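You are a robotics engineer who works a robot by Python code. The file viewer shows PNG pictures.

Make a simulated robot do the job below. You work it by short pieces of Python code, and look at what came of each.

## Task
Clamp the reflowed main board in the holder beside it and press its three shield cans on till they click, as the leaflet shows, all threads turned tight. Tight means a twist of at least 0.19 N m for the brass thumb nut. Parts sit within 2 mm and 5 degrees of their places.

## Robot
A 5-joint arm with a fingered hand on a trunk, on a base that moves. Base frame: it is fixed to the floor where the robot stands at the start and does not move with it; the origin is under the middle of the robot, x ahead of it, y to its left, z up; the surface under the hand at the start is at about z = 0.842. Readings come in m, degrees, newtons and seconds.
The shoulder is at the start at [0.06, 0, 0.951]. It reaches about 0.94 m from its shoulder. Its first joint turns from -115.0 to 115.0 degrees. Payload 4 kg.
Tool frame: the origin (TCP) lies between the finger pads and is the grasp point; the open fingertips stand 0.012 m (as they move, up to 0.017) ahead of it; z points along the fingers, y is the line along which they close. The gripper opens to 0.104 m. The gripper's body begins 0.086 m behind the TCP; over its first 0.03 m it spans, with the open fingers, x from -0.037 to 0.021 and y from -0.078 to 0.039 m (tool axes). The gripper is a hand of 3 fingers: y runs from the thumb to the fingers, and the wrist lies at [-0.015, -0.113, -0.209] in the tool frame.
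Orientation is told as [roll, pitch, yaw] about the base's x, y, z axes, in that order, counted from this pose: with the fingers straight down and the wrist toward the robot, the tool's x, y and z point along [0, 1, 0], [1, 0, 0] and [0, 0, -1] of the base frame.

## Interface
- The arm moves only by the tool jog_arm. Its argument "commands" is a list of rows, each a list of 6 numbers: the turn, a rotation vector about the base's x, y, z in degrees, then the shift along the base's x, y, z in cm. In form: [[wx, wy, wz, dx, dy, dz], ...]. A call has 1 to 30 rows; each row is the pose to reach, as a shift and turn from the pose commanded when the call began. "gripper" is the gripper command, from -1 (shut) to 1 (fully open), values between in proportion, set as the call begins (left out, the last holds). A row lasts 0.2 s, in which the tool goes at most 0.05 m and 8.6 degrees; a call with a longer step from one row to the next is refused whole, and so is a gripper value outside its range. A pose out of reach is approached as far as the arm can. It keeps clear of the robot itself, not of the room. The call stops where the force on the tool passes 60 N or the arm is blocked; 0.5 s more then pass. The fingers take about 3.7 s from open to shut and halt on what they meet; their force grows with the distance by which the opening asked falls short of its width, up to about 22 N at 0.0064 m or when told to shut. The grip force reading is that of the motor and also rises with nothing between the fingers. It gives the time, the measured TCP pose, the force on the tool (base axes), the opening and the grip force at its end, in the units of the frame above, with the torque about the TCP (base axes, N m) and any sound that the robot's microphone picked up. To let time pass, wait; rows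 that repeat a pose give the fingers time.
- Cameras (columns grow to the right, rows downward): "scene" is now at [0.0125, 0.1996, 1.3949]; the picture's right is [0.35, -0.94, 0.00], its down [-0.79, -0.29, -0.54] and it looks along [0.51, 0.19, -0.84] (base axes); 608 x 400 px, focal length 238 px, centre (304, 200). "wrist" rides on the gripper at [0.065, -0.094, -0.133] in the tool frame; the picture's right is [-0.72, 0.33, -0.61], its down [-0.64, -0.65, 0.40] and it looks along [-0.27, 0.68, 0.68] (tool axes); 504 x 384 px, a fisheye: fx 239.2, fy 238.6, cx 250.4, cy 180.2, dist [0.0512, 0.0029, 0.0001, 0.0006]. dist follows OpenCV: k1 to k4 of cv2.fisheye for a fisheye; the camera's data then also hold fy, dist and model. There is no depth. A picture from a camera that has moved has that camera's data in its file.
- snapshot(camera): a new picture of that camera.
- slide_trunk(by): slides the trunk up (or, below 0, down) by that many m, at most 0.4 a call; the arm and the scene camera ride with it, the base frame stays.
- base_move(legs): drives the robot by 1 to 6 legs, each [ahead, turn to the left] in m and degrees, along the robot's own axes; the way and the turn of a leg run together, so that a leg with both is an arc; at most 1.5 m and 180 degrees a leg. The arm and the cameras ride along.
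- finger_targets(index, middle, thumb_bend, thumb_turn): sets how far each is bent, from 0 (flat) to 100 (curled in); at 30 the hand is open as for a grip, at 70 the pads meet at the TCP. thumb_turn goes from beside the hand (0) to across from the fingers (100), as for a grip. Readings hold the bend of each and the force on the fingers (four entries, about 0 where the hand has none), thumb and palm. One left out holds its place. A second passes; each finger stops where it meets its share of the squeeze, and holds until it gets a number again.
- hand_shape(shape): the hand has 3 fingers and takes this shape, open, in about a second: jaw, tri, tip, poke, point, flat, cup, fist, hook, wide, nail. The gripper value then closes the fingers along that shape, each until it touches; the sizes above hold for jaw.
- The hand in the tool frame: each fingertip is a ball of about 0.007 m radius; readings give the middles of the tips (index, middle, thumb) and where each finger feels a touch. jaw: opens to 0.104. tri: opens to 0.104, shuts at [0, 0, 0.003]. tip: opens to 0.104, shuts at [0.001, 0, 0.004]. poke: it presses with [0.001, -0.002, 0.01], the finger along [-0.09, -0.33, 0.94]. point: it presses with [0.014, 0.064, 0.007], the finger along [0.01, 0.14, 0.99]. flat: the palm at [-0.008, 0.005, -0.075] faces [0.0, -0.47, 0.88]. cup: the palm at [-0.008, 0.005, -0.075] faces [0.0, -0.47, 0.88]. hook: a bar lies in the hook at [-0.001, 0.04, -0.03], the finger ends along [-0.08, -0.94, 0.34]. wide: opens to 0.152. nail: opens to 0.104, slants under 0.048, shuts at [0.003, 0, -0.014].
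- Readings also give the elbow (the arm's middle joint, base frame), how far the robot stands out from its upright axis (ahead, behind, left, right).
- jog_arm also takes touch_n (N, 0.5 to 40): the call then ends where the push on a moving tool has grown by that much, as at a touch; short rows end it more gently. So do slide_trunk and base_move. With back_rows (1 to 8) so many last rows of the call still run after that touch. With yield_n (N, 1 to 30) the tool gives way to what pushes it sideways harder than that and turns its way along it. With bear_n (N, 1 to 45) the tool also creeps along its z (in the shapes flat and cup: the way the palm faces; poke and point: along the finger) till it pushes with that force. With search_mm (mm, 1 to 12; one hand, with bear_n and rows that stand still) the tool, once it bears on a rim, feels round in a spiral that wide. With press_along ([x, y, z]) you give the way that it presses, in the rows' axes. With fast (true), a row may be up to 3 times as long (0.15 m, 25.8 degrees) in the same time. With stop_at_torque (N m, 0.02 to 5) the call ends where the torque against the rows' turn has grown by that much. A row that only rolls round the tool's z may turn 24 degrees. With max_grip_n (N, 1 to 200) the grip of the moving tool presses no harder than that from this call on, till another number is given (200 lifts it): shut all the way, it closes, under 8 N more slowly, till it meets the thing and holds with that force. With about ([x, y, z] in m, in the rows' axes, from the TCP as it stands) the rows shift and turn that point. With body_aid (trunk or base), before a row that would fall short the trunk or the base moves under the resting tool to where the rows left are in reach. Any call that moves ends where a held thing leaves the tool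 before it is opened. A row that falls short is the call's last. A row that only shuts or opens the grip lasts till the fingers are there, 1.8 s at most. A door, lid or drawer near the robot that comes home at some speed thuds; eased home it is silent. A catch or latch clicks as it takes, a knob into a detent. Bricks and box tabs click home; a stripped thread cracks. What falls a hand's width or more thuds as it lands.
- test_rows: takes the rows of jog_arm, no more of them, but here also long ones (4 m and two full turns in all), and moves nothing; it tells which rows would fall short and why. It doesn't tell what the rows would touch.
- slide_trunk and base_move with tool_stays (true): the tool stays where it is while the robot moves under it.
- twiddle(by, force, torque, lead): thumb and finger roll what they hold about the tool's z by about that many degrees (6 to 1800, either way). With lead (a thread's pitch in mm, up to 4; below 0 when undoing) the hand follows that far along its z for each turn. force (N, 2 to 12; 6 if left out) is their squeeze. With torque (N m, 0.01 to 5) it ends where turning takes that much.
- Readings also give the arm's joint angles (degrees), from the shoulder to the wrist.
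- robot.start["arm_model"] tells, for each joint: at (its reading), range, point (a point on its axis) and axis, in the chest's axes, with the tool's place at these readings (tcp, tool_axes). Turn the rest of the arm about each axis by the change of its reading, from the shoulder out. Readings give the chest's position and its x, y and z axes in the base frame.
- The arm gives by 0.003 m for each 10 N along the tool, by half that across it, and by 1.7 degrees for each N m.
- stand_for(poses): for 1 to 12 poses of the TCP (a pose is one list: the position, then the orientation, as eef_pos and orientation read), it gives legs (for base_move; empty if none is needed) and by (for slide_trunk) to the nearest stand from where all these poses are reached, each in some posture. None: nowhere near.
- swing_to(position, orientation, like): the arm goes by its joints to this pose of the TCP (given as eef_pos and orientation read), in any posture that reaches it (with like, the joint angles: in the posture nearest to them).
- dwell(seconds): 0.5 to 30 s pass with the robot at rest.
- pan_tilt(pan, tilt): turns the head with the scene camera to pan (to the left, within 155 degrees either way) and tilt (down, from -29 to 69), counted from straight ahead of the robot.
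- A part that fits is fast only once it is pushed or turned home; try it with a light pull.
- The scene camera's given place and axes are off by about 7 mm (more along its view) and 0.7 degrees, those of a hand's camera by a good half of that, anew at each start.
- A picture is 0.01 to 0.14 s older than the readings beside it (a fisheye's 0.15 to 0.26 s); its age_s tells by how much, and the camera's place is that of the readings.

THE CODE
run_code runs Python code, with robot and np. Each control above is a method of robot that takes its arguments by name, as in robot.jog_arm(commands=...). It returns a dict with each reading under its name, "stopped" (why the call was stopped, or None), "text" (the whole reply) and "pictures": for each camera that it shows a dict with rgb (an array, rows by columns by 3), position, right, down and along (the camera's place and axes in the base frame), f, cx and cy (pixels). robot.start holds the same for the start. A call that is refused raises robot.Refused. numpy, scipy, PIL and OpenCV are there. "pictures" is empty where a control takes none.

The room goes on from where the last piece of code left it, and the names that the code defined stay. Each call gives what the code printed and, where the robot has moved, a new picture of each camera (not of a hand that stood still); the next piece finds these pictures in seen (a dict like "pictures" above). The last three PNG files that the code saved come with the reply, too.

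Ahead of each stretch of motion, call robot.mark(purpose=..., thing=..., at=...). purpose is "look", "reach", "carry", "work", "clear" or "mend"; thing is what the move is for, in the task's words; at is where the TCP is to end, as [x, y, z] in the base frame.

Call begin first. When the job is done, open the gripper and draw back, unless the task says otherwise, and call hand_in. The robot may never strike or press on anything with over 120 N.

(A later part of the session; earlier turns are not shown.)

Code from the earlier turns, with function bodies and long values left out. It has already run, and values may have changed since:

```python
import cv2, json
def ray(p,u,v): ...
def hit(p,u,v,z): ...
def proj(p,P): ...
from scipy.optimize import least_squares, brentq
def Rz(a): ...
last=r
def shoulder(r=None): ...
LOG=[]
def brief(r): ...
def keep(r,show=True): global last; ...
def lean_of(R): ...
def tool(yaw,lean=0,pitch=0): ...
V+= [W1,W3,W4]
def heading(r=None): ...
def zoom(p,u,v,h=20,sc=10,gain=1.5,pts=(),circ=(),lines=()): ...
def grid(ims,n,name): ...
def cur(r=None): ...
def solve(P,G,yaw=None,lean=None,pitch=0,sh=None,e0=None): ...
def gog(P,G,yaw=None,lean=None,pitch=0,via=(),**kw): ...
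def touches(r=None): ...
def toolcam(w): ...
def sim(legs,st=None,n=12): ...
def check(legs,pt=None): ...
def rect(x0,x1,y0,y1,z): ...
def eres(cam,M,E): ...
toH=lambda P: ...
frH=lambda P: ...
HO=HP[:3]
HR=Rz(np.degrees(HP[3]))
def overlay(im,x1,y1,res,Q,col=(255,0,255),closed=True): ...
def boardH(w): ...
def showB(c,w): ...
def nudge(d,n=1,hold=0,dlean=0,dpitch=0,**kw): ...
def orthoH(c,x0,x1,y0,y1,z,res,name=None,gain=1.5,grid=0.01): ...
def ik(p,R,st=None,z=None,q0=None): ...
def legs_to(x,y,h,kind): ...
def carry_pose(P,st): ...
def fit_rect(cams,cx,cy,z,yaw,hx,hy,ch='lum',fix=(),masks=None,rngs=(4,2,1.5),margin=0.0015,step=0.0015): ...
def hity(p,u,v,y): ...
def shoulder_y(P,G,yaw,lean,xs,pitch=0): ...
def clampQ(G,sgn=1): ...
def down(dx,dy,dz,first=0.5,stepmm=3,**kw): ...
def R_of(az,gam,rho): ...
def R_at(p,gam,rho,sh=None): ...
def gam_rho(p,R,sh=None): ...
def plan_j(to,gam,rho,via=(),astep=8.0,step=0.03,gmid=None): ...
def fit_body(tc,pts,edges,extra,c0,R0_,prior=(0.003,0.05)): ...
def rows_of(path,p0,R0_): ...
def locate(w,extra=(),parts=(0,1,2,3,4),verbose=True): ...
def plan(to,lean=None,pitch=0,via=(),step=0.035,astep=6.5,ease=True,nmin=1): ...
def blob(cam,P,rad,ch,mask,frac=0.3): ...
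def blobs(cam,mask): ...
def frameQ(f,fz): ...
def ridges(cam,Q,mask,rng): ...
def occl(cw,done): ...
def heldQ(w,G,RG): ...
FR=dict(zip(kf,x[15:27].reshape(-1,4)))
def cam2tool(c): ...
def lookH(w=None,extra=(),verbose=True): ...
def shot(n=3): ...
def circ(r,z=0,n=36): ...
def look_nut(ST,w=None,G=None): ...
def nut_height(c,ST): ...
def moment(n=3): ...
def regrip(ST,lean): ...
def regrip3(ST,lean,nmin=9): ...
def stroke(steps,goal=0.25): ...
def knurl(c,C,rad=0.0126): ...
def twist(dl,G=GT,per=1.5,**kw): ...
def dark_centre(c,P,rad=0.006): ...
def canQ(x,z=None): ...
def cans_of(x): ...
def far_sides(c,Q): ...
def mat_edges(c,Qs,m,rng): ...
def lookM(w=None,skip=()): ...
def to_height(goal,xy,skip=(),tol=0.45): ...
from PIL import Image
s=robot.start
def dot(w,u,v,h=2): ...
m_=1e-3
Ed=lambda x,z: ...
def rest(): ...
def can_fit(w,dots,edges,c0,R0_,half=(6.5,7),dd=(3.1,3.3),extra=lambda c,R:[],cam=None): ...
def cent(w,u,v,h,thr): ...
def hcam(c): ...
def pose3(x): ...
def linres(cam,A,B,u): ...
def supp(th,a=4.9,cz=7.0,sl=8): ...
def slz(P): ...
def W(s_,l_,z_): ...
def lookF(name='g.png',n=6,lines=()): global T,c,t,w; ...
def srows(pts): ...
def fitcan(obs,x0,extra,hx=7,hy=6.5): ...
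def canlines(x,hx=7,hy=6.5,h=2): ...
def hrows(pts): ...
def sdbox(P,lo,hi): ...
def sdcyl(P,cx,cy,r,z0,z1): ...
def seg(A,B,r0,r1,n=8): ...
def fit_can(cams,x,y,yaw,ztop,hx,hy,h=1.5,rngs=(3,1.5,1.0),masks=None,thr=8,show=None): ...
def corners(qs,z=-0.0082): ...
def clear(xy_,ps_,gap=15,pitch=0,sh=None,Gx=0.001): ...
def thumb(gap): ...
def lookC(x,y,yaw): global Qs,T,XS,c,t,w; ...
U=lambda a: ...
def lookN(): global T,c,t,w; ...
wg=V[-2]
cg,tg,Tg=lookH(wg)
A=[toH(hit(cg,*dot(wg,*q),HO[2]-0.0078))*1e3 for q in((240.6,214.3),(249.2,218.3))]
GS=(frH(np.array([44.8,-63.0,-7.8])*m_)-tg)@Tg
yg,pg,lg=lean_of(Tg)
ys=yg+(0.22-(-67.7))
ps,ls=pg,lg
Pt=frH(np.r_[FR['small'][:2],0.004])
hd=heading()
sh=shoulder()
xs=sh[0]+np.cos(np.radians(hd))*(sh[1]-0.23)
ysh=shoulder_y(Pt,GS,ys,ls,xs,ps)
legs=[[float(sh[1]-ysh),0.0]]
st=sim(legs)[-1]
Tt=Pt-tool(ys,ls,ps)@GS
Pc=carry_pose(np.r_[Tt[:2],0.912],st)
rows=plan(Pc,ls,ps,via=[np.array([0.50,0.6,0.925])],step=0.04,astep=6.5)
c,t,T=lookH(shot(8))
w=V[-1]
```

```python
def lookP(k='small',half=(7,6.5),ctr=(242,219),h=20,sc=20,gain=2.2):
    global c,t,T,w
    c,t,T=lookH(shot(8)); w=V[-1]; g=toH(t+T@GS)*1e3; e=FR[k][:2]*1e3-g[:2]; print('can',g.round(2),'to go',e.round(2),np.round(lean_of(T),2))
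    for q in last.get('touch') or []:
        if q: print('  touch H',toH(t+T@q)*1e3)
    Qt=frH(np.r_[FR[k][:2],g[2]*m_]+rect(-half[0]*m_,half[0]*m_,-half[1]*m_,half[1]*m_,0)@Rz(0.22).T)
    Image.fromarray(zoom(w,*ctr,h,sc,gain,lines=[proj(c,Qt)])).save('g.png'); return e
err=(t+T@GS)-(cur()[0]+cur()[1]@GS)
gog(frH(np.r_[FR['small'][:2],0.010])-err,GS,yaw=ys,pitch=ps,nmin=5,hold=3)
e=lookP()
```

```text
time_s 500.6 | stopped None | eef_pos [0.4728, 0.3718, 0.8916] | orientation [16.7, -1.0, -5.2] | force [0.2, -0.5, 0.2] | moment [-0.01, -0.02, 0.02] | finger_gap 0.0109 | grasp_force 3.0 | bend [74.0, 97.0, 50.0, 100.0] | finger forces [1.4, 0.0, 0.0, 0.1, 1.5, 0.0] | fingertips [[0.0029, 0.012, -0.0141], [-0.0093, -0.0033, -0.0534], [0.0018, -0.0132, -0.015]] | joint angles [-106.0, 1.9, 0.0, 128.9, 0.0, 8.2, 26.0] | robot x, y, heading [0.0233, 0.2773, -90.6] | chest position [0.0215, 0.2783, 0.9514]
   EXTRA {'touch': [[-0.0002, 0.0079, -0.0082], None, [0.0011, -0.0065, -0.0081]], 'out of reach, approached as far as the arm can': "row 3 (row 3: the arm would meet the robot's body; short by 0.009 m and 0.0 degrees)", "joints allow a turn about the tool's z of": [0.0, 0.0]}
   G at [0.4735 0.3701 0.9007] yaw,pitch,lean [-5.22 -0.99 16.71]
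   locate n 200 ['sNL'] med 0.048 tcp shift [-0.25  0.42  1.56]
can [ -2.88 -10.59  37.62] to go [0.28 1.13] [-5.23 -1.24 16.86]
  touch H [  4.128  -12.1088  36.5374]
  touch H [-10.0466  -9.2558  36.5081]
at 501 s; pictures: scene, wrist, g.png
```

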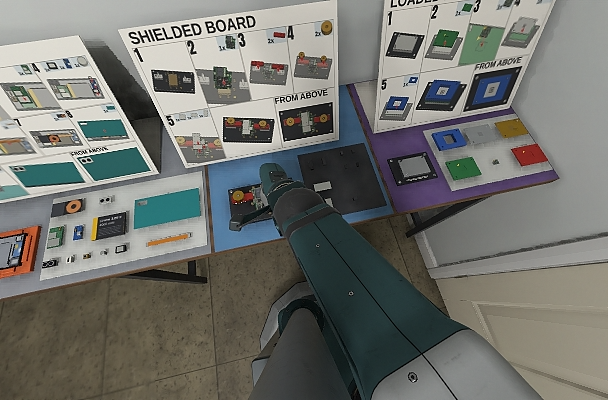

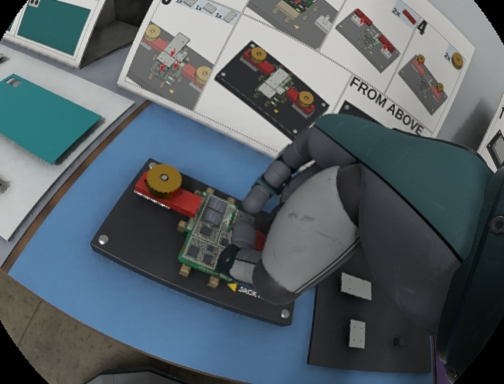

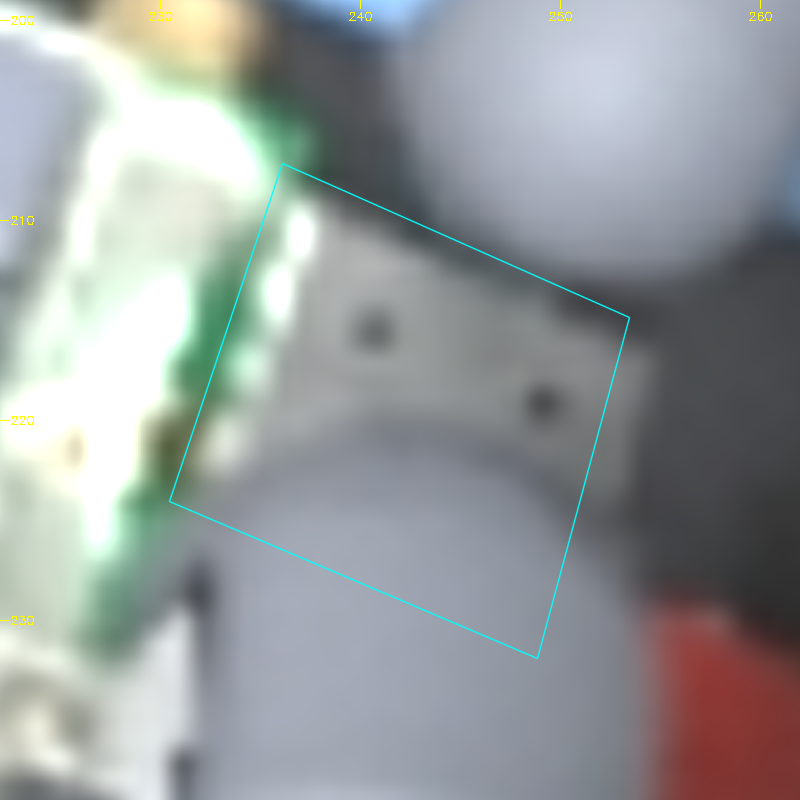

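```python
keep(robot.slide_trunk(by=-0.05,tool_stays=True))
GS0=GS.copy(); NS=Tg.T@[0,0,1.]; D0=[dot(wg,240.6,214.3),dot(wg,249.2,218.3)]
def plane_pt(tc,u,G,N): d=ray(tc,*u); return tc['position']+d*((G-tc['position'])@N)/(d@N)
Dl=[np.array([240.7,215.4]),np.array([249.2,219.2])]
def upd(w):
    global GS,Dl
    tc=toolcam(w); Dl=[dot(w,*q) for q in Dl]; dG=np.mean([plane_pt(tc,a,GS0,NS)-plane_pt(tc,b,GS0,NS) for a,b in zip(Dl,D0)],0); GS=GS0+dG; print('  dots',np.round(Dl,2).tolist(),'shift',(dG*1e3).round(2))
def lookP(k='small',half=(7,6.5),ctr=(242,219),h=20,sc=20,gain=2.2,track=True):
    global c,t,T,w
    c,t,T=lookH(shot(8)); w=V[-1]
    if track: upd(w)
    g=toH(t+T@GS)*1e3; e=FR[k][:2]*1e3-g[:2]; print('can',g.round(2),'to go',e.round(2),np.round(lean_of(T),2))
    for q in last.get('touch') or []:
        if q: print('  touch H',toH(t+T@q)*1e3)
    Qt=frH(np.r_[FR[k][:2],g[2]*m_]+rect(-half[0]*m_,half[0]*m_,-half[1]*m_,half[1]*m_,0)@Rz(0.22).T)
    Image.fromarray(zoom(w,*ctr,h,sc,gain,lines=[proj(c,Qt)])).save('g.png'); return e
gog(frH(np.r_[FR['small'][:2],0.009])-err,GS,yaw=ys,pitch=ps,nmin=4,hold=3)
e=lookP()
```

```text
time_s 503.0 | stopped None | eef_pos [0.4748, 0.3707, 0.8932] | orientation [16.7, -1.0, -5.2] | force [-0.4, 0.2, -1.1] | moment [0.03, 0.02, 0.05] | finger_gap 0.0109 | grasp_force 3.5 | bend [74.0, 97.0, 50.0, 100.0] | finger forces [1.7, 0.1, 0.0, 0.0, 1.7, 0.0] | fingertips [[0.0029, 0.012, -0.0141], [-0.0093, -0.0033, -0.0534], [0.0038, -0.0125, -0.015]] | joint angles [-106.0, 0.8, 0.0, 128.1, 0.0, 10.0, 26.0] | robot x, y, heading [0.0233, 0.2773, -90.6] | chest position [0.022, 0.2777, 0.9418]
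   EXTRA {'touch': [[-0.0015, 0.0071, -0.0074], None, [-0.0014, -0.0063, -0.0082]], 'out of reach, approached as far as the arm can': 'row 1'}
time_s 503.7 | stopped None | eef_pos [0.4715, 0.3721, 0.8864] | orientation [16.7, -1.0, -5.2] | force [-0.1, 0.0, 0.1] | moment [-0.01, -0.01, 0.03] | finger_gap 0.0109 | grasp_force 3.0 | bend [74.0, 97.0, 50.0, 100.0] | finger forces [1.7, 0.0, 0.1, 0.0, 1.7, 0.0] | fingertips [[0.0029, 0.012, -0.0141], [-0.0093, -0.0033, -0.0534], [0.0038, -0.0125, -0.015]] | joint angles [-106.0, 1.4, 0.0, 128.7, 0.0, 8.8, 26.0] | robot x, y, heading [0.0233, 0.2773, -90.6] | chest position [0.0219, 0.2777, 0.9418]
   EXTRA {'touch': [[-0.0006, 0.0075, -0.0077], None, [-0.0011, -0.0074, -0.0087]], 'out of reach, approached as far as the arm can': "row 2 (row 2: the arm would meet the robot's body; short by 0.007 m and 0.0 degrees)", "joints allow a turn about the tool's z of": [0.0, 0.0]}
   G at [0.473  0.3695 0.895 ] yaw,pitch,lean [-5.23 -1.02 16.71]
   locate n 183 ['sNL'] med 0.049 tcp shift [0.94 0.73 0.38]
  dots [[240.54, 214.57], [249.17, 219.2]] shift [-0.09 -0.42 -0.03]
can [ -2.59 -10.93  30.76] to go [-0.02  1.46] [-5.25 -1.26 16.88]
  touch H [  4.4387 -12.593   29.075 ]
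  touch H [-10.4691 -11.7088  29.5589]
at 504 s; pictures: scene, wrist, g.png
```

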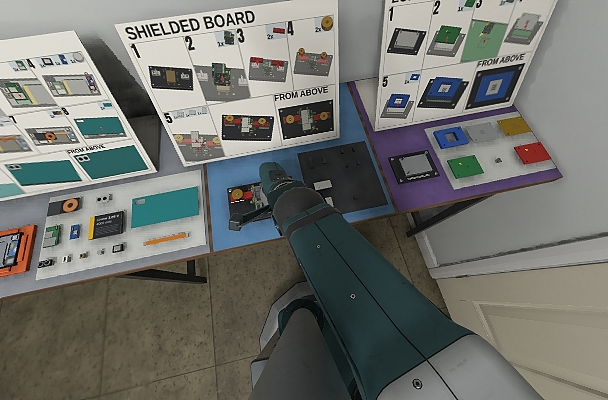

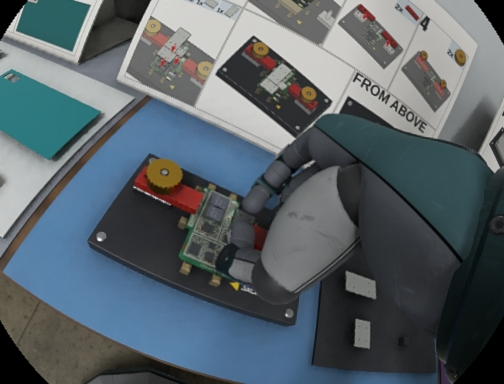

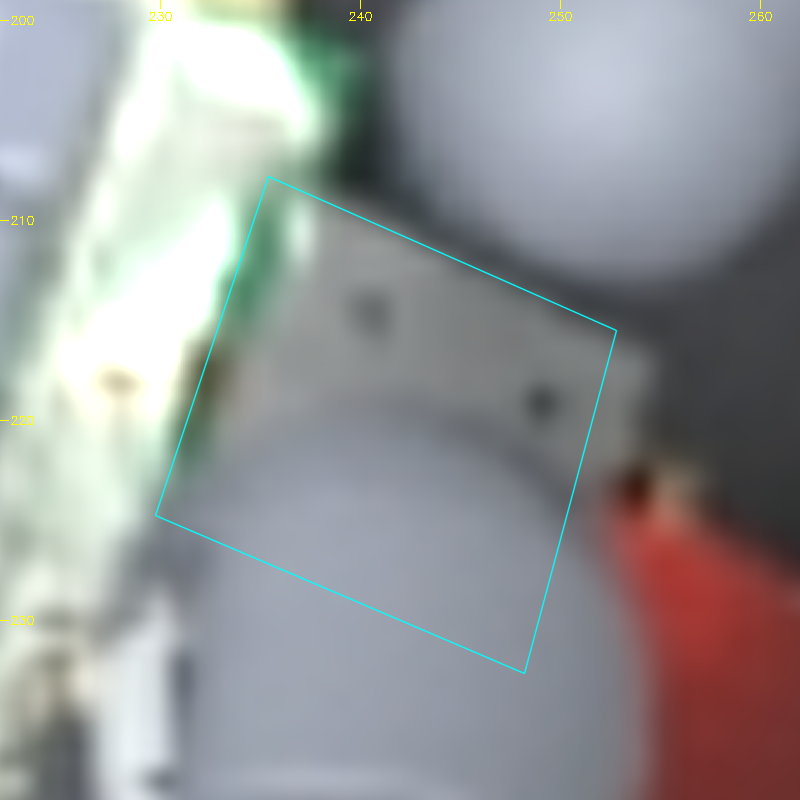

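```python
nudge([0,1.4,18],n=2)
keep(robot.slide_trunk(by=-0.038)); rest()
e=lookP()
```

```text
time_s 504.0 | stopped None | eef_pos [0.4715, 0.3721, 0.8865] | orientation [16.7, -1.0, -5.2] | force [0.3, 0.1, -0.4] | moment [-0.02, -0.02, 0.0] | finger_gap 0.0109 | grasp_force 2.9 | bend [74.0, 97.0, 50.0, 100.0] | finger forces [1.6, 0.1, 0.0, 0.0, 1.7, 0.0] | fingertips [[0.0029, 0.012, -0.0141], [-0.0093, -0.0033, -0.0534], [0.0038, -0.0125, -0.015]] | joint angles [-106.0, 1.4, 0.0, 128.7, 0.0, 8.8, 26.0] | robot x, y, heading [0.0233, 0.2773, -90.6] | chest position [0.022, 0.2777, 0.9418]
   EXTRA {'touch': [[-0.0014, 0.0069, -0.008], None, [-0.0017, -0.0069, -0.0085]], 'out of reach, approached as far as the arm can': "row 1 (row 1: the arm would meet the robot's body; short by 0.009 m and 0.0 degrees)", "joints allow a turn about the tool's z of": [0.0, 0.0]}
time_s 505.0 | stopped None | eef_pos [0.4737, 0.3734, 0.8592] | orientation [16.9, -1.2, -5.2] | force [-1.5, -2.2, 18.7] | moment [-0.01, 0.25, 0.04] | finger_gap 0.0122 | grasp_force 2.9 | bend [73.0, 97.0, 50.0, 100.0] | finger forces [5.2, 0.1, 0.0, 0.0, 21.6, 0.0] | fingertips [[0.0027, 0.0131, -0.0144], [-0.0093, -0.0033, -0.0534], [0.0024, -0.0122, -0.018]] | joint angles [-106.1, 0.8, 0.0, 127.8, 0.0, 10.2, 26.1] | robot x, y, heading [0.0233, 0.2772, -90.6] | chest position [0.0203, 0.2781, 0.904]
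   EXTRA {'touch': [[0.0002, 0.0081, -0.0094], None, [-0.0003, -0.0139, -0.0118]]}
   locate n 183 ['sNL'] med 0.05 tcp shift [ 0.18  0.23 -0.57]
  dots [[239.36, 215.44], [249.57, 217.75]] shift [ 0.2  -0.36  0.05]
can [-2.36 -9.71  1.81] to go [-0.24  0.24] [-5.24 -1.29 17.07]
  touch H [  5.565 -11.403   2.034]
  touch H [-16.4849 -11.1257   3.8052]
at 506 s; pictures: scene, wrist, g.png
```

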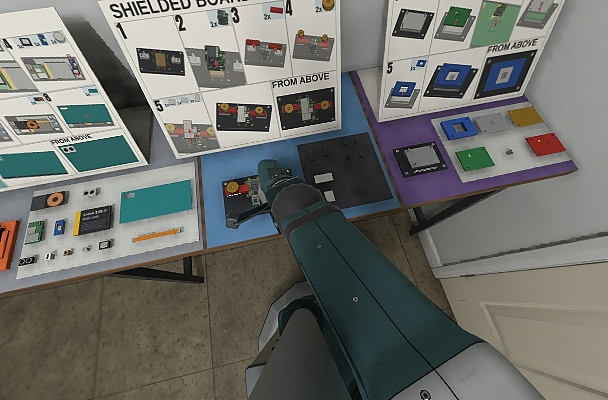

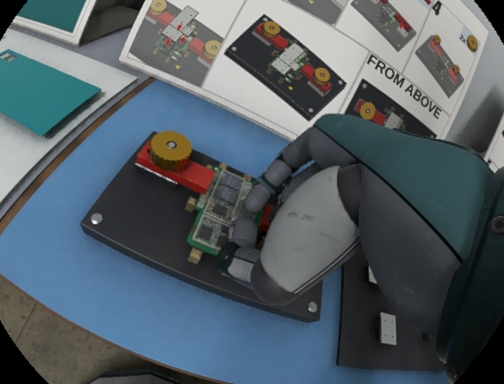

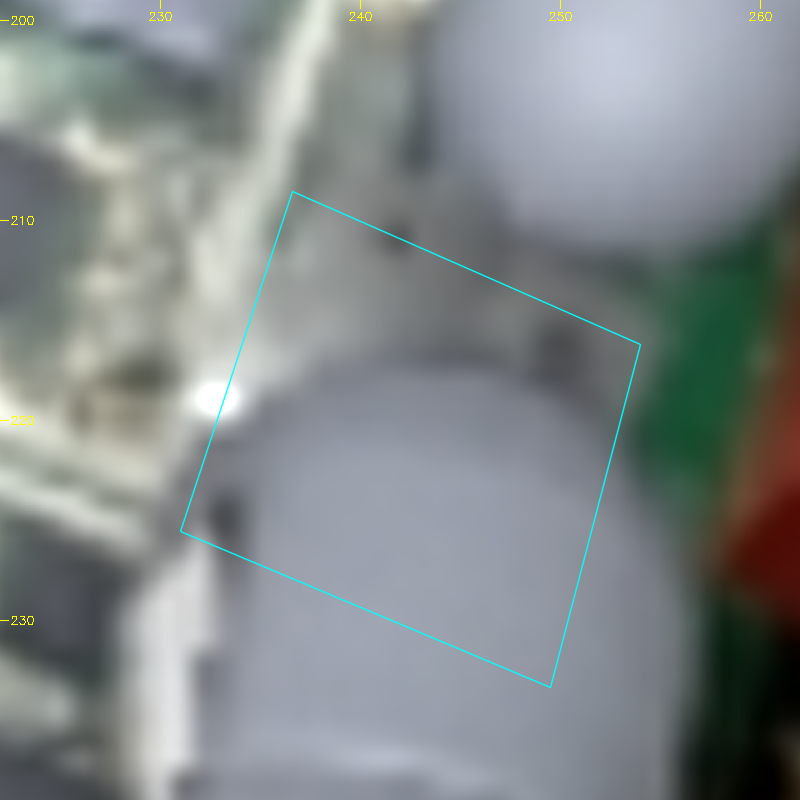

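```python
print(LOG[-2]['text'][-400:]); print([k for r in LOG[-3:] for k in r if k not in s])
wp=shot(16)
keep(robot.slide_trunk(by=0.008)); rest(); brief(last)
e=lookP(track=False); w=shot(16)
grid([zoom(wp,244,216,16,22,2.0),zoom(w,244,216,16,22,2.0)],2,'a.png')
```

```text
.0139, -0.0118]]
joint angles: [-106.1, 0.8, 0.0, 127.8, 0.0, 10.2, 26.1]
elbow: [0.0612, 0.2296, 1.2438]
trunk travel left (down, up): [-0.417, 0.573]
robot x, y, heading: [0.0233, 0.2772, -90.6]
stands out: [0.286, 0.286, 0.507, 0.326]
chest position: [0.0203, 0.2781, 0.904]
chest axes: [[-0.0136, -0.9999, -0.0005], [0.9999, -0.0136, 0.0011], [-0.0011, -0.0005, 1.0]]
head pan, tilt: [79.9, 68.8]
['touch', 'out of reach, approached as far as the arm can', "joints allow a turn about the tool's z of", 'touch', 'mean force', 'touch']
time_s 506.2 | stopped None | eef_pos [0.4741, 0.3715, 0.8588] | orientation [16.8, -1.0, -5.1] | force [-0.4, -1.7, 6.9] | moment [0.0, 0.1, 0.02] | finger_gap 0.0115 | grasp_force 3.2 | bend [73.0, 97.0, 50.0, 100.0] | finger forces [3.2, 0.1, 0.0, 0.0, 10.2, 0.1] | fingertips [[0.0027, 0.0131, -0.0144], [-0.0093, -0.0033, -0.0534], [0.003, -0.0118, -0.017]] | joint angles [-106.1, 1.4, 0.0, 128.2, 0.0, 9.3, 26.1] | robot x, y, heading [0.0233, 0.2773, -90.6] | chest position [0.0211, 0.2776, 0.9122]
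   EXTRA {'touch': [[-0.0008, 0.0077, -0.0078], None, [-0.0013, -0.0128, -0.0099]]}
time_s 506.7 | stopped None | eef_pos [0.4741, 0.3715, 0.8589] | orientation [16.8, -1.0, -5.1] | force [-0.1, -0.8, 5.1] | moment [0.0, 0.12, -0.03] | finger_gap 0.0115 | grasp_force 3.3 | bend [73.0, 97.0, 50.0, 100.0] | finger forces [3.0, 0.0, 0.1, 0.0, 9.4, 0.0] | fingertips [[0.003, 0.0135, -0.0123], [-0.0093, -0.0033, -0.0534], [0.003, -0.0118, -0.017]] | joint angles [-106.1, 1.4, 0.0, 128.3, 0.0, 9.3, 26.1] | robot x, y, heading [0.0233, 0.2773, -90.6] | chest position [0.0211, 0.2776, 0.9121]
   EXTRA {'mean force': [0.16, -1.03, 5.64], 'touch': [[-0.0002, 0.0083, -0.009], None, [-0.0012, -0.0127, -0.0106]]}
   locate n 175 ['sNL'] med 0.049 tcp shift [ 0.1   1.05 -0.5 ]
can [-2.14 -9.57  2.91] to go [-0.47  0.1 ] [-5.2  -1.13 16.99]
  touch H [  5.5664 -11.5963   2.5826]
  touch H [-15.4832 -10.7064   3.4078]
at 507 s; pictures: scene, wrist, g.png, a.png
```

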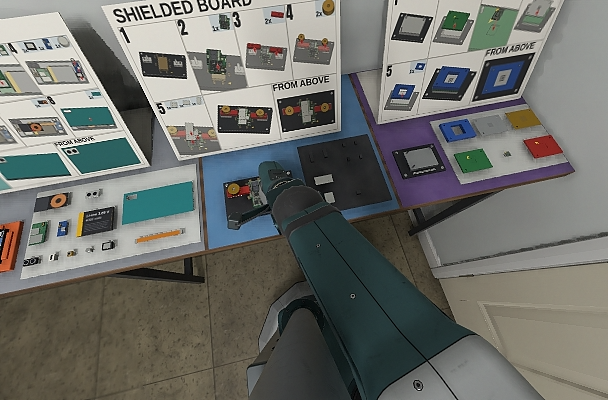

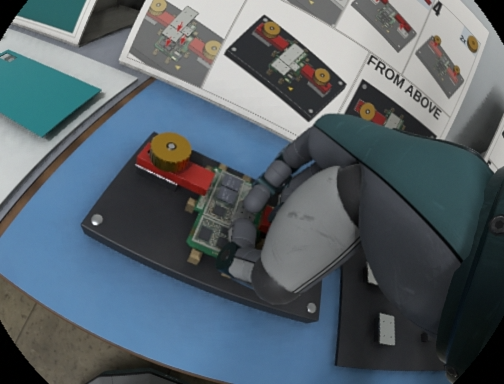

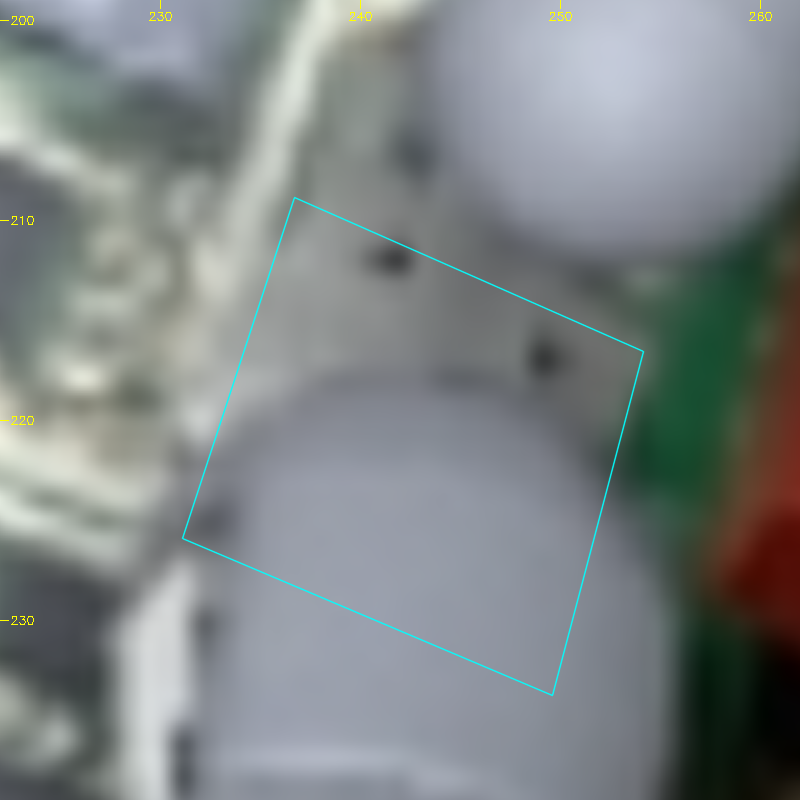

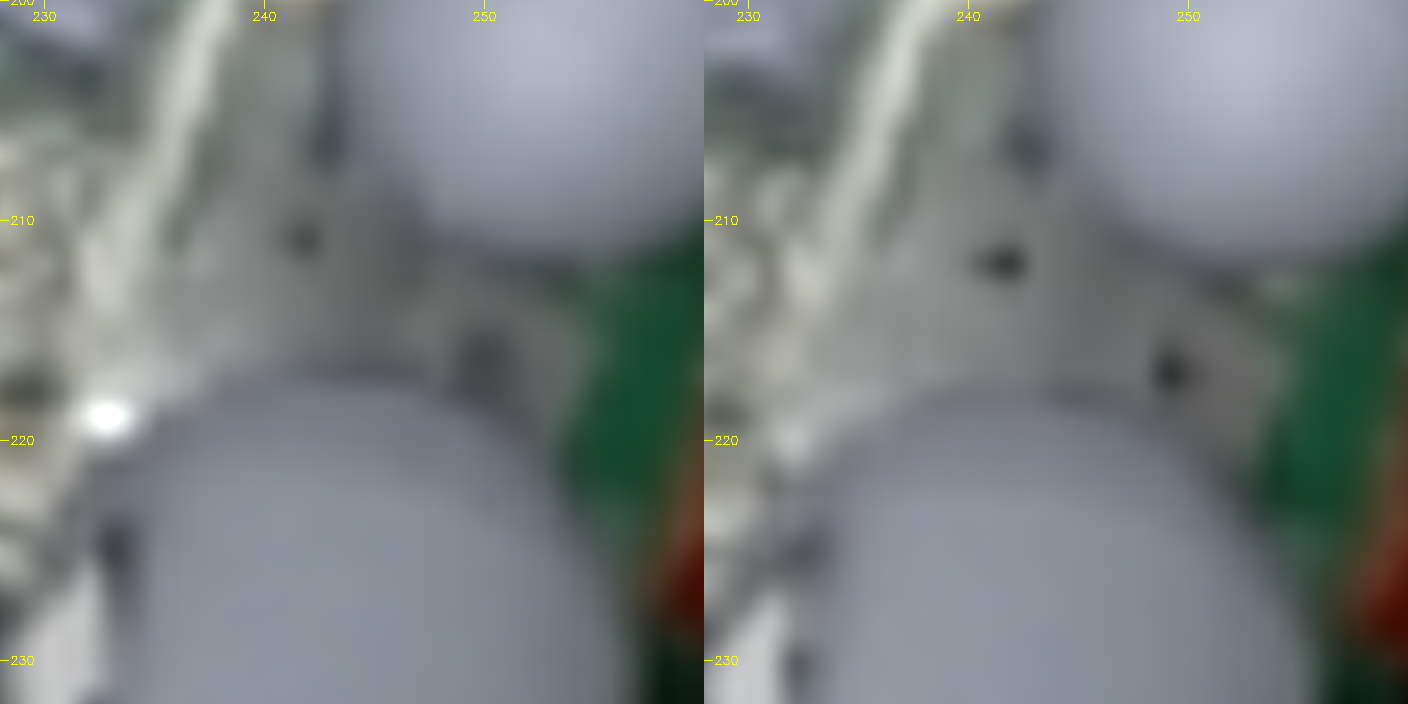

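```python
keep(robot.slide_trunk(by=0.003)); rest(); brief(last)
Dl=[np.array([241.1,213]),np.array([249.1,217.7])]
e=lookP(); 
for z in(3.4,4.5,5.5):
    A=[toH(hit(c,*q,HO[2]+z*m_))*1e3 for q in Dl]; print(z,(A[0]+A[1])/2-[3.3,0,0],np.degrees(np.arctan2(*(A[0]-A[1])[1::-1]))-90,np.linalg.norm(A[0]-A[1]))
```

```text
time_s 507.4 | stopped None | eef_pos [0.4753, 0.3708, 0.8605] | orientation [16.8, -1.0, -5.1] | force [0.5, 0.8, 1.0] | moment [-0.02, 0.03, -0.02] | finger_gap 0.0111 | grasp_force 3.5 | bend [73.0, 97.0, 50.0, 100.0] | finger forces [2.2, 0.1, 0.0, 0.0, 3.4, 0.0] | fingertips [[0.003, 0.0128, -0.0133], [-0.0093, -0.0033, -0.0534], [0.0034, -0.0119, -0.0152]] | joint angles [-106.0, 1.1, 0.0, 128.3, 0.0, 9.5, 26.0] | robot x, y, heading [0.0233, 0.2773, -90.6] | chest position [0.0213, 0.2777, 0.912]
   EXTRA {'touch': [[-0.0014, 0.0077, -0.0083], None, [-0.0011, -0.0098, -0.0092]]}
time_s 507.9 | stopped None | eef_pos [0.4753, 0.3706, 0.8604] | orientation [16.8, -1.0, -5.1] | force [0.5, 0.9, 1.1] | moment [-0.03, 0.04, 0.0] | finger_gap 0.0111 | grasp_force 3.1 | bend [73.0, 97.0, 50.0, 100.0] | finger forces [2.1, 0.0, 0.1, 0.1, 3.9, 0.0] | fingertips [[0.003, 0.0128, -0.0133], [-0.0093, -0.0033, -0.0534], [0.0034, -0.0119, -0.0152]] | joint angles [-106.0, 1.2, 0.0, 128.3, 0.0, 9.5, 26.0] | robot x, y, heading [0.0233, 0.2773, -90.6] | chest position [0.0213, 0.2778, 0.9121]
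   EXTRA {'mean force': [0.19, 0.55, 1.41], 'touch': [[-0.0009, 0.0078, -0.0083], None, [-0.0004, -0.0116, -0.0088]]}
   locate n 180 ['sNL'] med 0.049 tcp shift [-0.59  1.1  -0.38]
  dots [[240.98, 164.49], [249.09, 217.46]] shift [ 7.85 20.95  2.71]
can [19.44 -4.73  3.89] to go [-22.05  -4.73] [-5.24 -1.05 16.84]
  touch H [  4.537  -12.8642   2.6104]
  touch H [-14.7157 -10.3901   2.8798]
3.4 [19.8837 -4.8067  3.4   ] -67.4008535288217 46.220829573333496
4.5 [18.9262 -4.6066  4.5   ] -67.40085352882167 45.82644286087122
5.5 [18.0556 -4.4247  5.5   ] -67.40085352882167 45.46790948590561
at 508 s; pictures: scene, wrist, g.png
```

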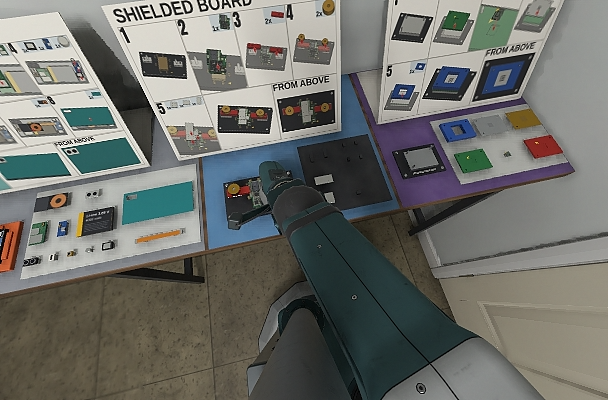

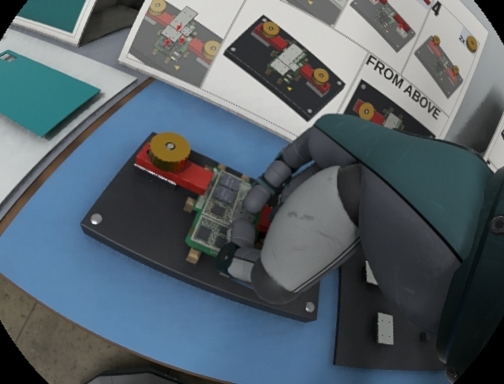

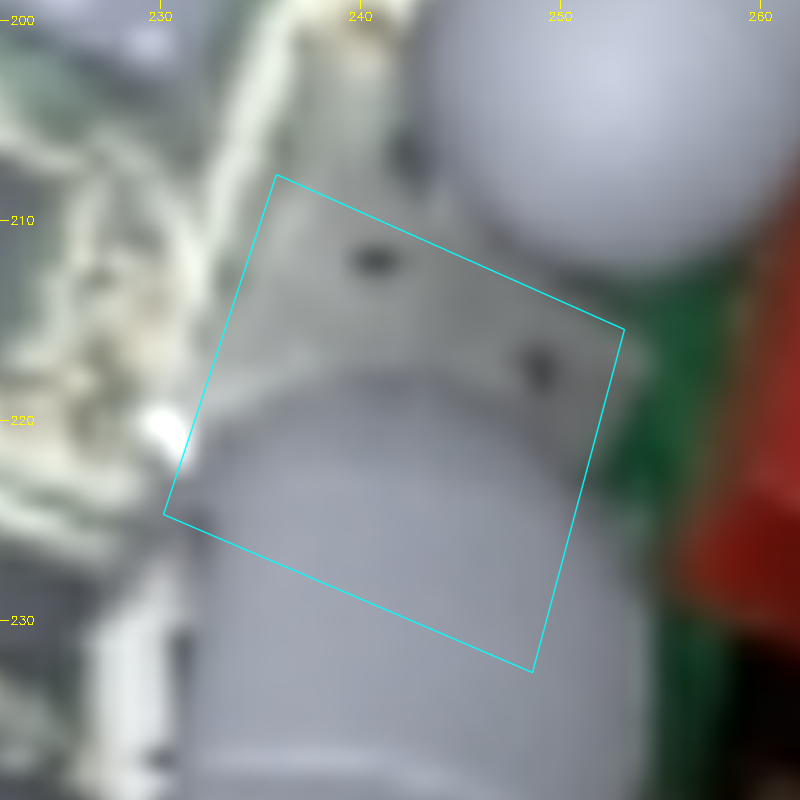

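```python
def dot(w,u,v,h=2):
    G=np.asarray(w['rgb'],float).mean(2); Gs=G-cv2.GaussianBlur(G,(0,0),2.0); ui,vi=int(round(u)),int(round(v))
    k=np.unravel_index(Gs[vi-1:vi+2,ui-1:ui+2].argmin(),(3,3)); ui+=k[1]-1; vi+=k[0]-1
    Pp=G[vi-h:vi+h+1,ui-h:ui+h+1]; yy,xx=np.mgrid[vi-h:vi+h+1,ui-h:ui+h+1]
    so=least_squares(lambda x:(x[2]+x[4]*(xx-ui)+x[5]*(yy-vi)-x[3]*np.exp(-((xx-x[0])**2+(yy-x[1])**2)/(2*0.65**2))-Pp).ravel(),[ui,vi,np.median(Pp),max(1,np.median(Pp)-Pp[h,h]),0,0],loss='soft_l1',f_scale=3,bounds=([ui-1,vi-1,0,0,-50,-50],[ui+1,vi+1,300,300,50,50]))
    return so.x[:2]
Dl=[np.array([240.7,212]),np.array([249,217.4])]; upd(w)
for z in(3.4,4.2):
    A=[toH(hit(c,*q,HO[2]+z*m_))*1e3 for q in Dl]; print(z,(A[0]+A[1])/2-3.3*U(-8),np.degrees(np.arctan2(*(A[0]-A[1])[1::-1]))-90,np.linalg.norm(A[0]-A[1]))
p,R=cur(); g0=p+R@GS
for d,yw in(((0,0,5),-5.1),((0,-1,5),-5.1),((-1,0,4),3.5),((-1,1,4),3.5),((-1,1,-1),3.5),((0,-4,30),-5.1)):
    tt,y_,l_=solve(g0+np.array(d)*m_,GS,yaw=yw,pitch=1); rows=plan(tt,l_,1,nmin=2); print(d,yw,round(l_,1),ik(tt,tool(y_,l_,1))[0],robot.test_rows(commands=[[float(x) for x in q] for q in rows])['text'].split('\n')[0][:260])
```

```text
dots [[240.65, 212.06], [249.09, 217.46]] shift [0.47 1.11 0.16]
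3.4 [-0.7977 -9.9239  3.4   ] -10.666324133513001 6.725211306707639
4.2 [-1.3656 -9.7438  4.2   ] -10.666324133512788 6.683477521669028
(0, 0, 5) -5.1 15.9 [-106.     1.4  126.2   13.5   25.8] every row is in reach
(0, -1, 5) -5.1 15.8 [-105.9    1.3  126.2   13.6   25.7] every row is in reach
(-1, 0, 4) 3.5 9.2 [-106.5    2.2  124.1   16.7   15.4] would fall short: row 1, 2 (row 1: the arm would meet the robot's body; short by 0.002 m and 6.0 degrees; the last pose is in reach with the trunk moved by -0.25 m; with body_aid the robot looks for a place from which the rows are in reach)
(-1, 1, 4) 3.5 9.3 [-106.6    2.3  124.    16.7   15.5] would fall short: row 1, 2 (row 1: the arm would meet the robot's body; short by 0.002 m and 6.0 degrees; the last pose is in reach with the trunk moved by -0.25 m; with body_aid the robot looks for a place from which the rows are in reach)
(-1, 1, -1) 3.5 9.3 [-106.6    2.7  124.4   15.8   15.5] would fall short: row 1, 2 (row 1: the arm would meet the robot's body; short by 0.001 m and 6.0 degrees; the last pose is in reach with the trunk moved by -0.25 m; with body_aid the robot looks for a place from which the rows are in reach)
(0, -4, 30) -5.1 15.5 [-105.5   -1.   124.2   18.1   25.2] every row is in reach
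at 508 s; pictures: scene, wrist
```

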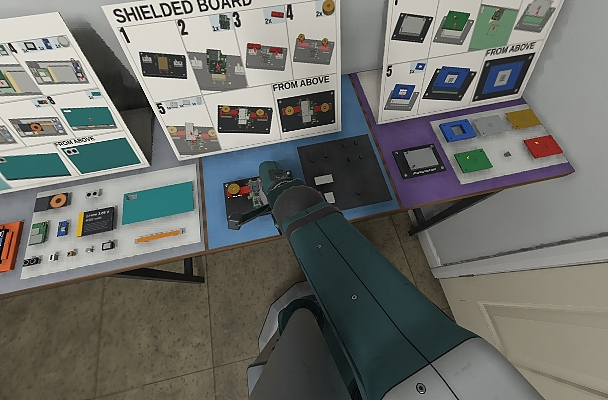

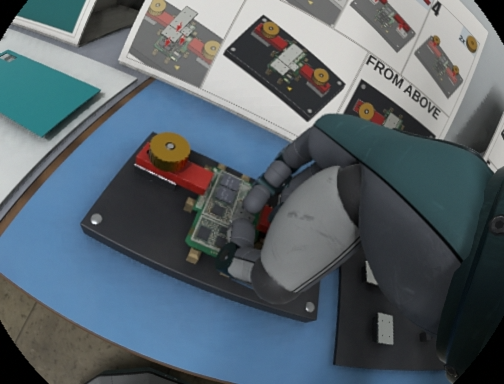

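```python
robot.mark(purpose='mend',thing='small shield can',at=[float(x) for x in cur()[0]])
def okay(): return last['stopped'] is None and not any(k.startswith('out of reach') for k in last)
gog(g0+np.array([0,-14,32])*m_,GS,lean=10,pitch=1,via=[g0+np.array([0,-3,24])*m_],nmin=5)
assert okay() and cur()[0][2]>0.888
keep(robot.base_move(legs=[[0,4]])); rest()
c,t,T=lookH(shot(20)); w=V[-1]; upd(w); print(toH(t+T@GS)*1e3,np.round(lean_of(T),2))
Image.fromarray(zoom(w,244,216,14,28,2.2)).save('g.png')
```

```text
time_s 509.2 | stopped None | eef_pos [0.4725, 0.3575, 0.8916] | orientation [10.2, 0.8, 0.8] | force [-0.5, -0.4, 0.8] | moment [0.04, 0.01, -0.03] | finger_gap 0.011 | grasp_force 3.1 | bend [74.0, 97.0, 50.0, 100.0] | finger forces [1.7, 0.1, 0.0, 0.1, 1.8, 0.0] | fingertips [[0.003, 0.0128, -0.0133], [-0.0093, -0.0033, -0.0534], [0.0034, -0.0119, -0.0152]] | joint angles [-104.9, -0.9, 0.0, 122.8, 0.0, 20.8, 16.8] | robot x, y, heading [0.0233, 0.2773, -90.6] | chest position [0.0214, 0.2777, 0.9121]
   EXTRA {'touch': [[-0.0015, 0.0069, -0.0083], None, [-0.0008, -0.0061, -0.0078]], "joints allow a turn about the tool's z of": [0.0, 0.0]}
   G at [0.4744 0.3573 0.9005] yaw,pitch,lean [ 0.81  0.84 10.13]
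time_s 510.1 | stopped None | eef_pos [0.466, 0.3879, 0.8916] | orientation [10.1, 0.8, 4.8] | force [0.4, 0.6, 0.5] | moment [0.01, 0.01, -0.04] | finger_gap 0.011 | grasp_force 3.4 | bend [74.0, 97.0, 50.0, 100.0] | finger forces [1.8, 0.0, 0.0, 0.0, 1.8, 0.0] | fingertips [[0.003, 0.0128, -0.0133], [-0.0093, -0.0033, -0.0534], [0.0034, -0.0119, -0.0152]] | joint angles [-104.9, -0.9, 0.0, 122.7, 0.0, 20.8, 16.8] | robot x, y, heading [0.0197, 0.2795, -86.9] | chest position [0.0214, 0.2776, 0.9121]
   EXTRA {'touch': [[-0.0007, 0.0072, -0.0085], None, [-0.0016, -0.0061, -0.0077]]}
   locate n 140 ['sNL', 'sNR'] med 0.047 tcp shift [-0.02  0.57 -0.68]
  dots [[240.57, 212.52], [248.54, 217.76]] shift [0.55 0.71 0.18]
[-7.8851  8.2597 35.5529] [ 4.79  0.73 10.25]
at 511 s; pictures: scene, wrist, g.png
```

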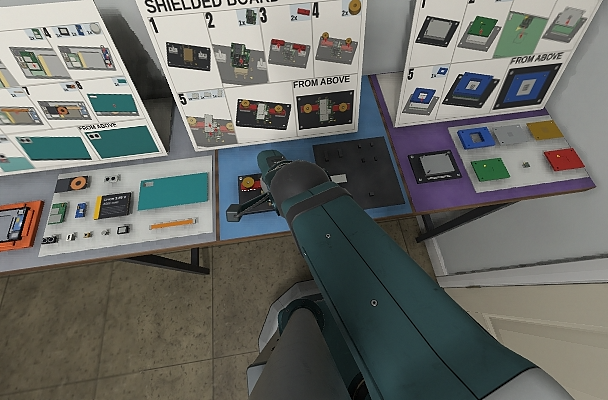

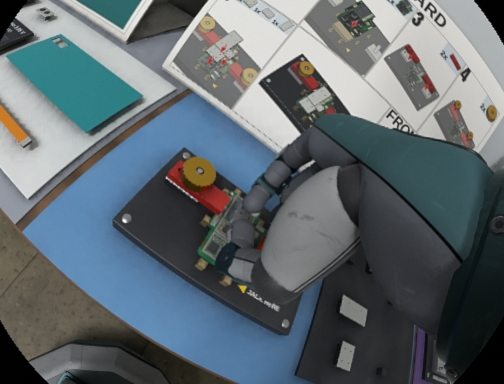

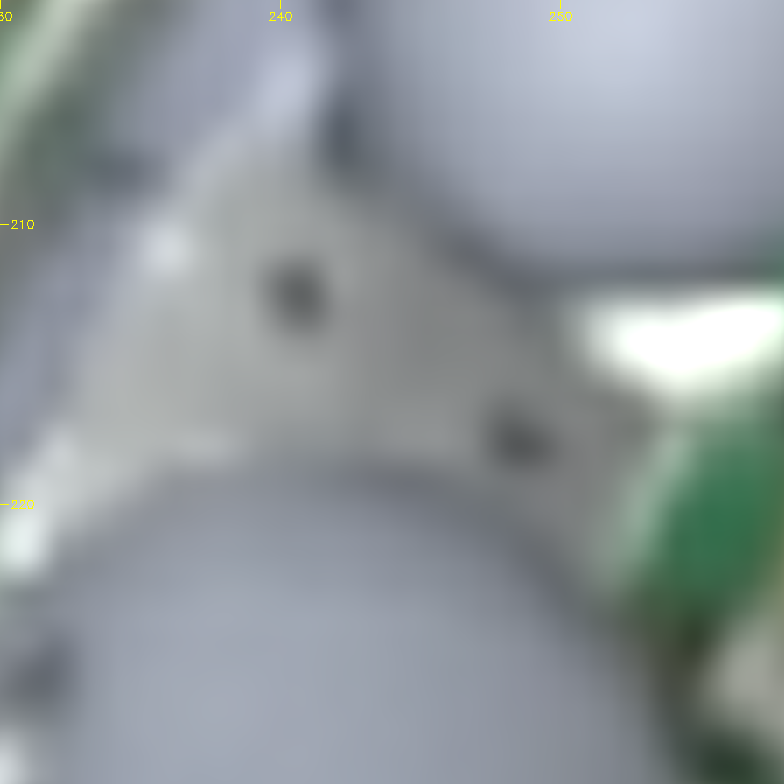

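```python
e=lookP()
Image.fromarray(V[-1]['rgb'].astype(np.uint8)).resize((1008,768),Image.LANCZOS).save('a.png')
print(GS,GS0,NS,D0,Dl)
print(last['text'])
print(FR)
```

```text
locate n 140 ['sNL', 'sNR'] med 0.047 tcp shift [-0.02  0.57 -0.69]
  dots [[240.57, 212.51], [248.55, 217.75]] shift [0.55 0.72 0.18]
can [-7.88  8.26 35.54] to go [  5.27 -17.73] [ 4.79  0.73 10.25]
  touch H [-1.9164  7.0568 34.0661]
  touch H [-14.2428   5.3817  33.4558]
[ 0.0014  0.0015 -0.009 ] [ 0.0009  0.0008 -0.0092] [ 0.283   0.018  -0.9589] [array([240.604 , 214.3521]), array([249.2765, 218.3426])] [array([240.574 , 212.5139]), array([248.5527, 217.7466])]
time_s: 510.6
eef_pos: [0.466, 0.3881, 0.8916]
orientation: [10.1, 0.8, 4.8]
force: [0.2, 0.1, 0.4]
mean force: [-0.04, 0.41, -0.75]
moment: [-0.02, -0.03, 0.0]
finger_gap: 0.011
grasp_force: 3.7
shape: nail
bend: [74.0, 97.0, 50.0, 100.0]
finger forces: [1.8, 0.0, 0.0, 0.0, 1.8, 0.1]
fingertips: [[0.003, 0.0128, -0.0133], [-0.0093, -0.0033, -0.0534], [0.0034, -0.0119, -0.0152]]
touch: [[-0.0004, 0.0074, -0.0079], -, [-0.0014, -0.005, -0.0073]]
joint angles: [-104.9, -0.9, 0.0, 122.7, 0.0, 20.8, 16.8]
elbow: [0.0502, 0.227, 1.2512]
trunk travel left (down, up): [-0.425, 0.565]
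robot x, y, heading: [0.0197, 0.2795, -86.9]
stands out: [0.286, 0.286, 0.507, 0.326]
chest position: [0.0214, 0.2777, 0.9121]
chest axes: [[0.0568, -0.9984, 0.0], [0.9984, 0.0568, -0.0002], [0.0002, 0.0, 1.0]]
head pan, tilt: [79.9, 68.8]
{'big': array([0.0115, 0.0072, 0.02  , 0.009 ]), 'mid': array([-0.0196,  0.0044,  0.0087,  0.0118]), 'small': array([-0.0026, -0.0095,  0.006 ,  0.0055])}
at 511 s; pictures: g.png, a.png
```

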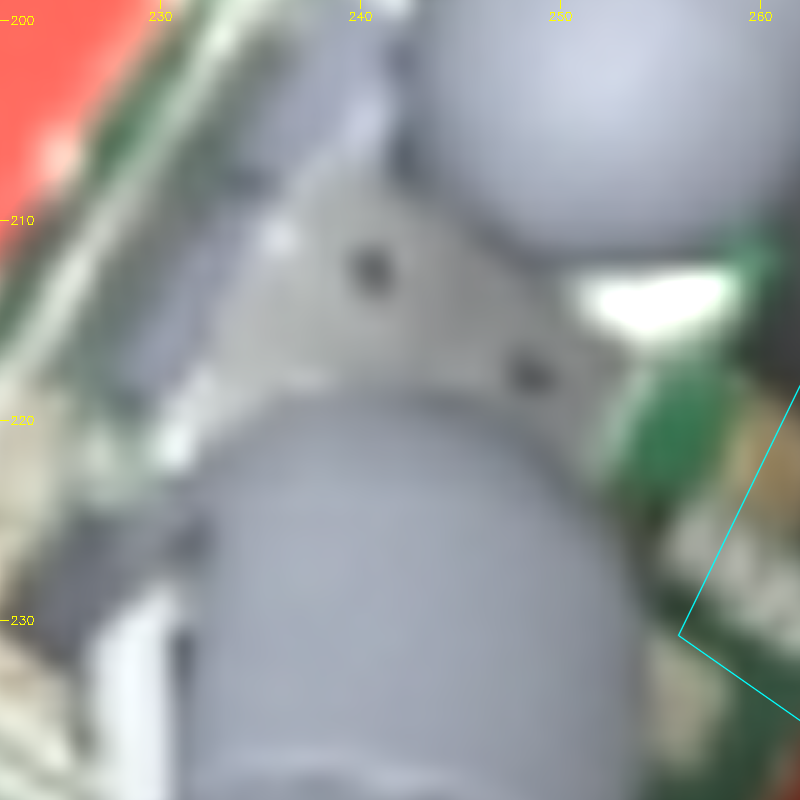

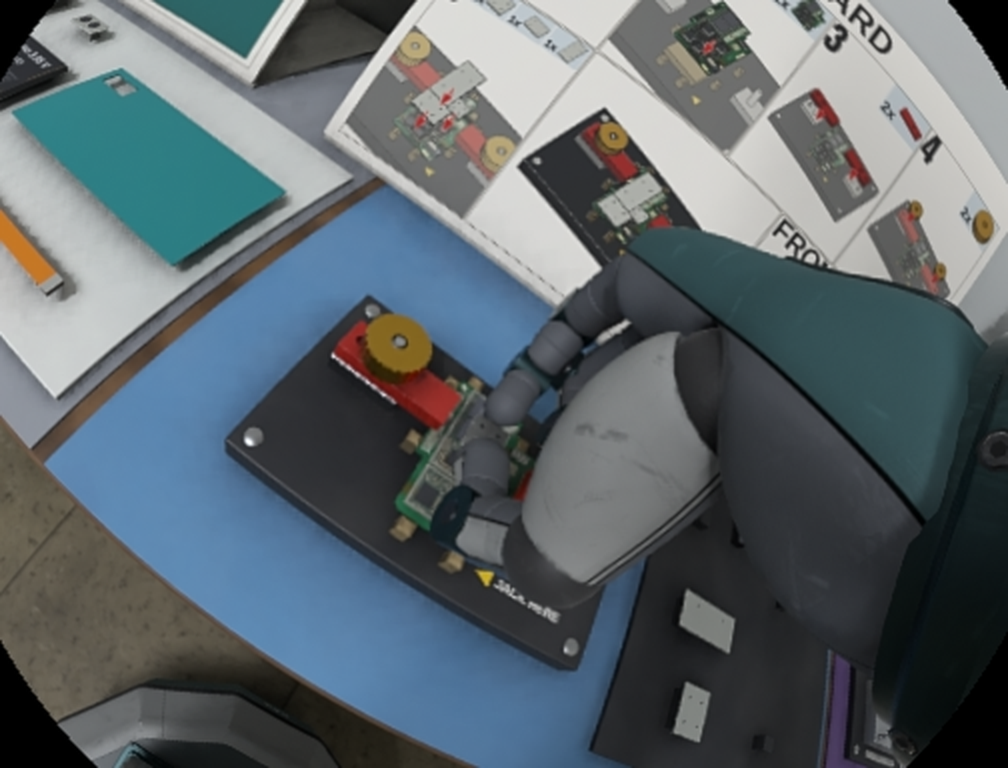

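```python
tc=toolcam(w)
P=[plane_pt(tc,a,GS0,NS) for a in Dl]
PH=[toH(t+T@p)*1e3 for p in P]; print(PH, np.linalg.norm(PH[0]-PH[1]), np.degrees(np.arctan2(*(PH[0]-PH[1])[[1,0]]))-90)
print('normal in H', HR.T@(T@NS))
err=t-cur()[0]; print(err)
Pt=frH(np.r_[FR['small'][:2],0.009])
for y in (3,4,5,6):
    print(y,solve(Pt-err,GS,yaw=y,pitch=1))
```

```text
[array([-4.5724, 12.0049, 35.0527]), array([-4.6965,  5.6715, 35.7544])] 6.373395025661124 -1.12317728063789
normal in H [0.0236 0.1096 0.9937]
[-0.      0.0006 -0.0007]
3 (array([0.4718, 0.3711, 0.8652]), 3, 9.760946975001334)
4 (array([0.4718, 0.3709, 0.8652]), 4, 9.023278661025994)
5 (array([0.4718, 0.3708, 0.8652]), 5, 8.29315525164958)
6 (array([0.4718, 0.3707, 0.8652]), 6, 7.569927403096313)
at 511 s; pictures: none, as the robot has not moved
```

```python
def dotsH(c,D,z):
    Q=[toH(hit(c,*d,frH([0,0,z*m_])[2]))*1e3 for d in D]
    return Q
Q=dotsH(c,Dl,35.5); print(Q,np.linalg.norm(Q[0]-Q[1]),np.degrees(np.arctan2(*(Q[0]-Q[1])[[1,0]]))-90)
```

```text
[array([-4.8904, 12.0898, 35.5   ]), array([-4.5149,  5.6104, 35.5   ])] 6.490331082517176 3.3165499121972317
at 511 s; pictures: none, as the robot has not moved
```

```python
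GS0=T.T@(frH(np.array([-7.8,8.8,35.5])*m_)-t); GS=GS0.copy(); D0=[d.copy() for d in Dl]; NS=T.T@HR@np.array([0,0.04,1.]); NS/=np.linalg.norm(NS)
Pt=frH(np.r_[FR['small'][:2],0.0075])
tt,_,_=solve(Pt-err,GS,yaw=4.2,pitch=1)
robot.mark(purpose='carry',thing='small shield can',at=[float(x) for x in tt-[0,0,0.004]])
gog(Pt-err,GS,yaw=4.2,pitch=1,via=[Pt-err+[0,0,0.02]],nmin=6,hold=3,touch_n=2.5)
print(okay()); e=lookP()
Image.fromarray(zoom(w,242,225,45,10,1.8)).save('a.png')
```

```text
time_s 512.9 | stopped None | eef_pos [0.4721, 0.3713, 0.8639] | orientation [8.9, 1.2, 4.2] | force [-0.3, -0.3, 0.0] | moment [0.02, 0.0, 0.0] | finger_gap 0.011 | grasp_force 3.2 | bend [74.0, 97.0, 50.0, 100.0] | finger forces [1.8, 0.0, 0.0, 0.1, 1.8, 0.0] | fingertips [[0.003, 0.0128, -0.0133], [-0.0093, -0.0033, -0.0534], [0.0034, -0.0119, -0.0152]] | joint angles [-102.7, 1.7, 0.0, 124.7, 0.0, 16.9, 14.9] | robot x, y, heading [0.0197, 0.2795, -86.9] | chest position [0.0213, 0.2777, 0.9121]
   EXTRA {'mean force': [0.02, -0.13, -0.21], 'touch': [[-0.001, 0.0072, -0.0079], None, [-0.0011, -0.006, -0.0084]], "joints allow a turn about the tool's z of": [0.0, 0.0]}
   G at [0.4736 0.3711 0.8723] yaw,pitch,lean [4.13 1.2  8.89]
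True
   locate n 185 ['sNL'] med 0.047 tcp shift [ 0.1   0.28 -0.49]
  dots [[240.61, 212.55], [248.53, 217.68]] shift [ 0.    0.01 -0.  ]
can [-2.38 -9.72  7.17] to go [-0.22  0.26] [4.08 1.04 9.06]
  touch H [  3.2884 -12.1719   5.6553]
  touch H [ -9.8737 -13.034    6.3739]
at 513 s; pictures: scene, wrist, g.png, a.png
```

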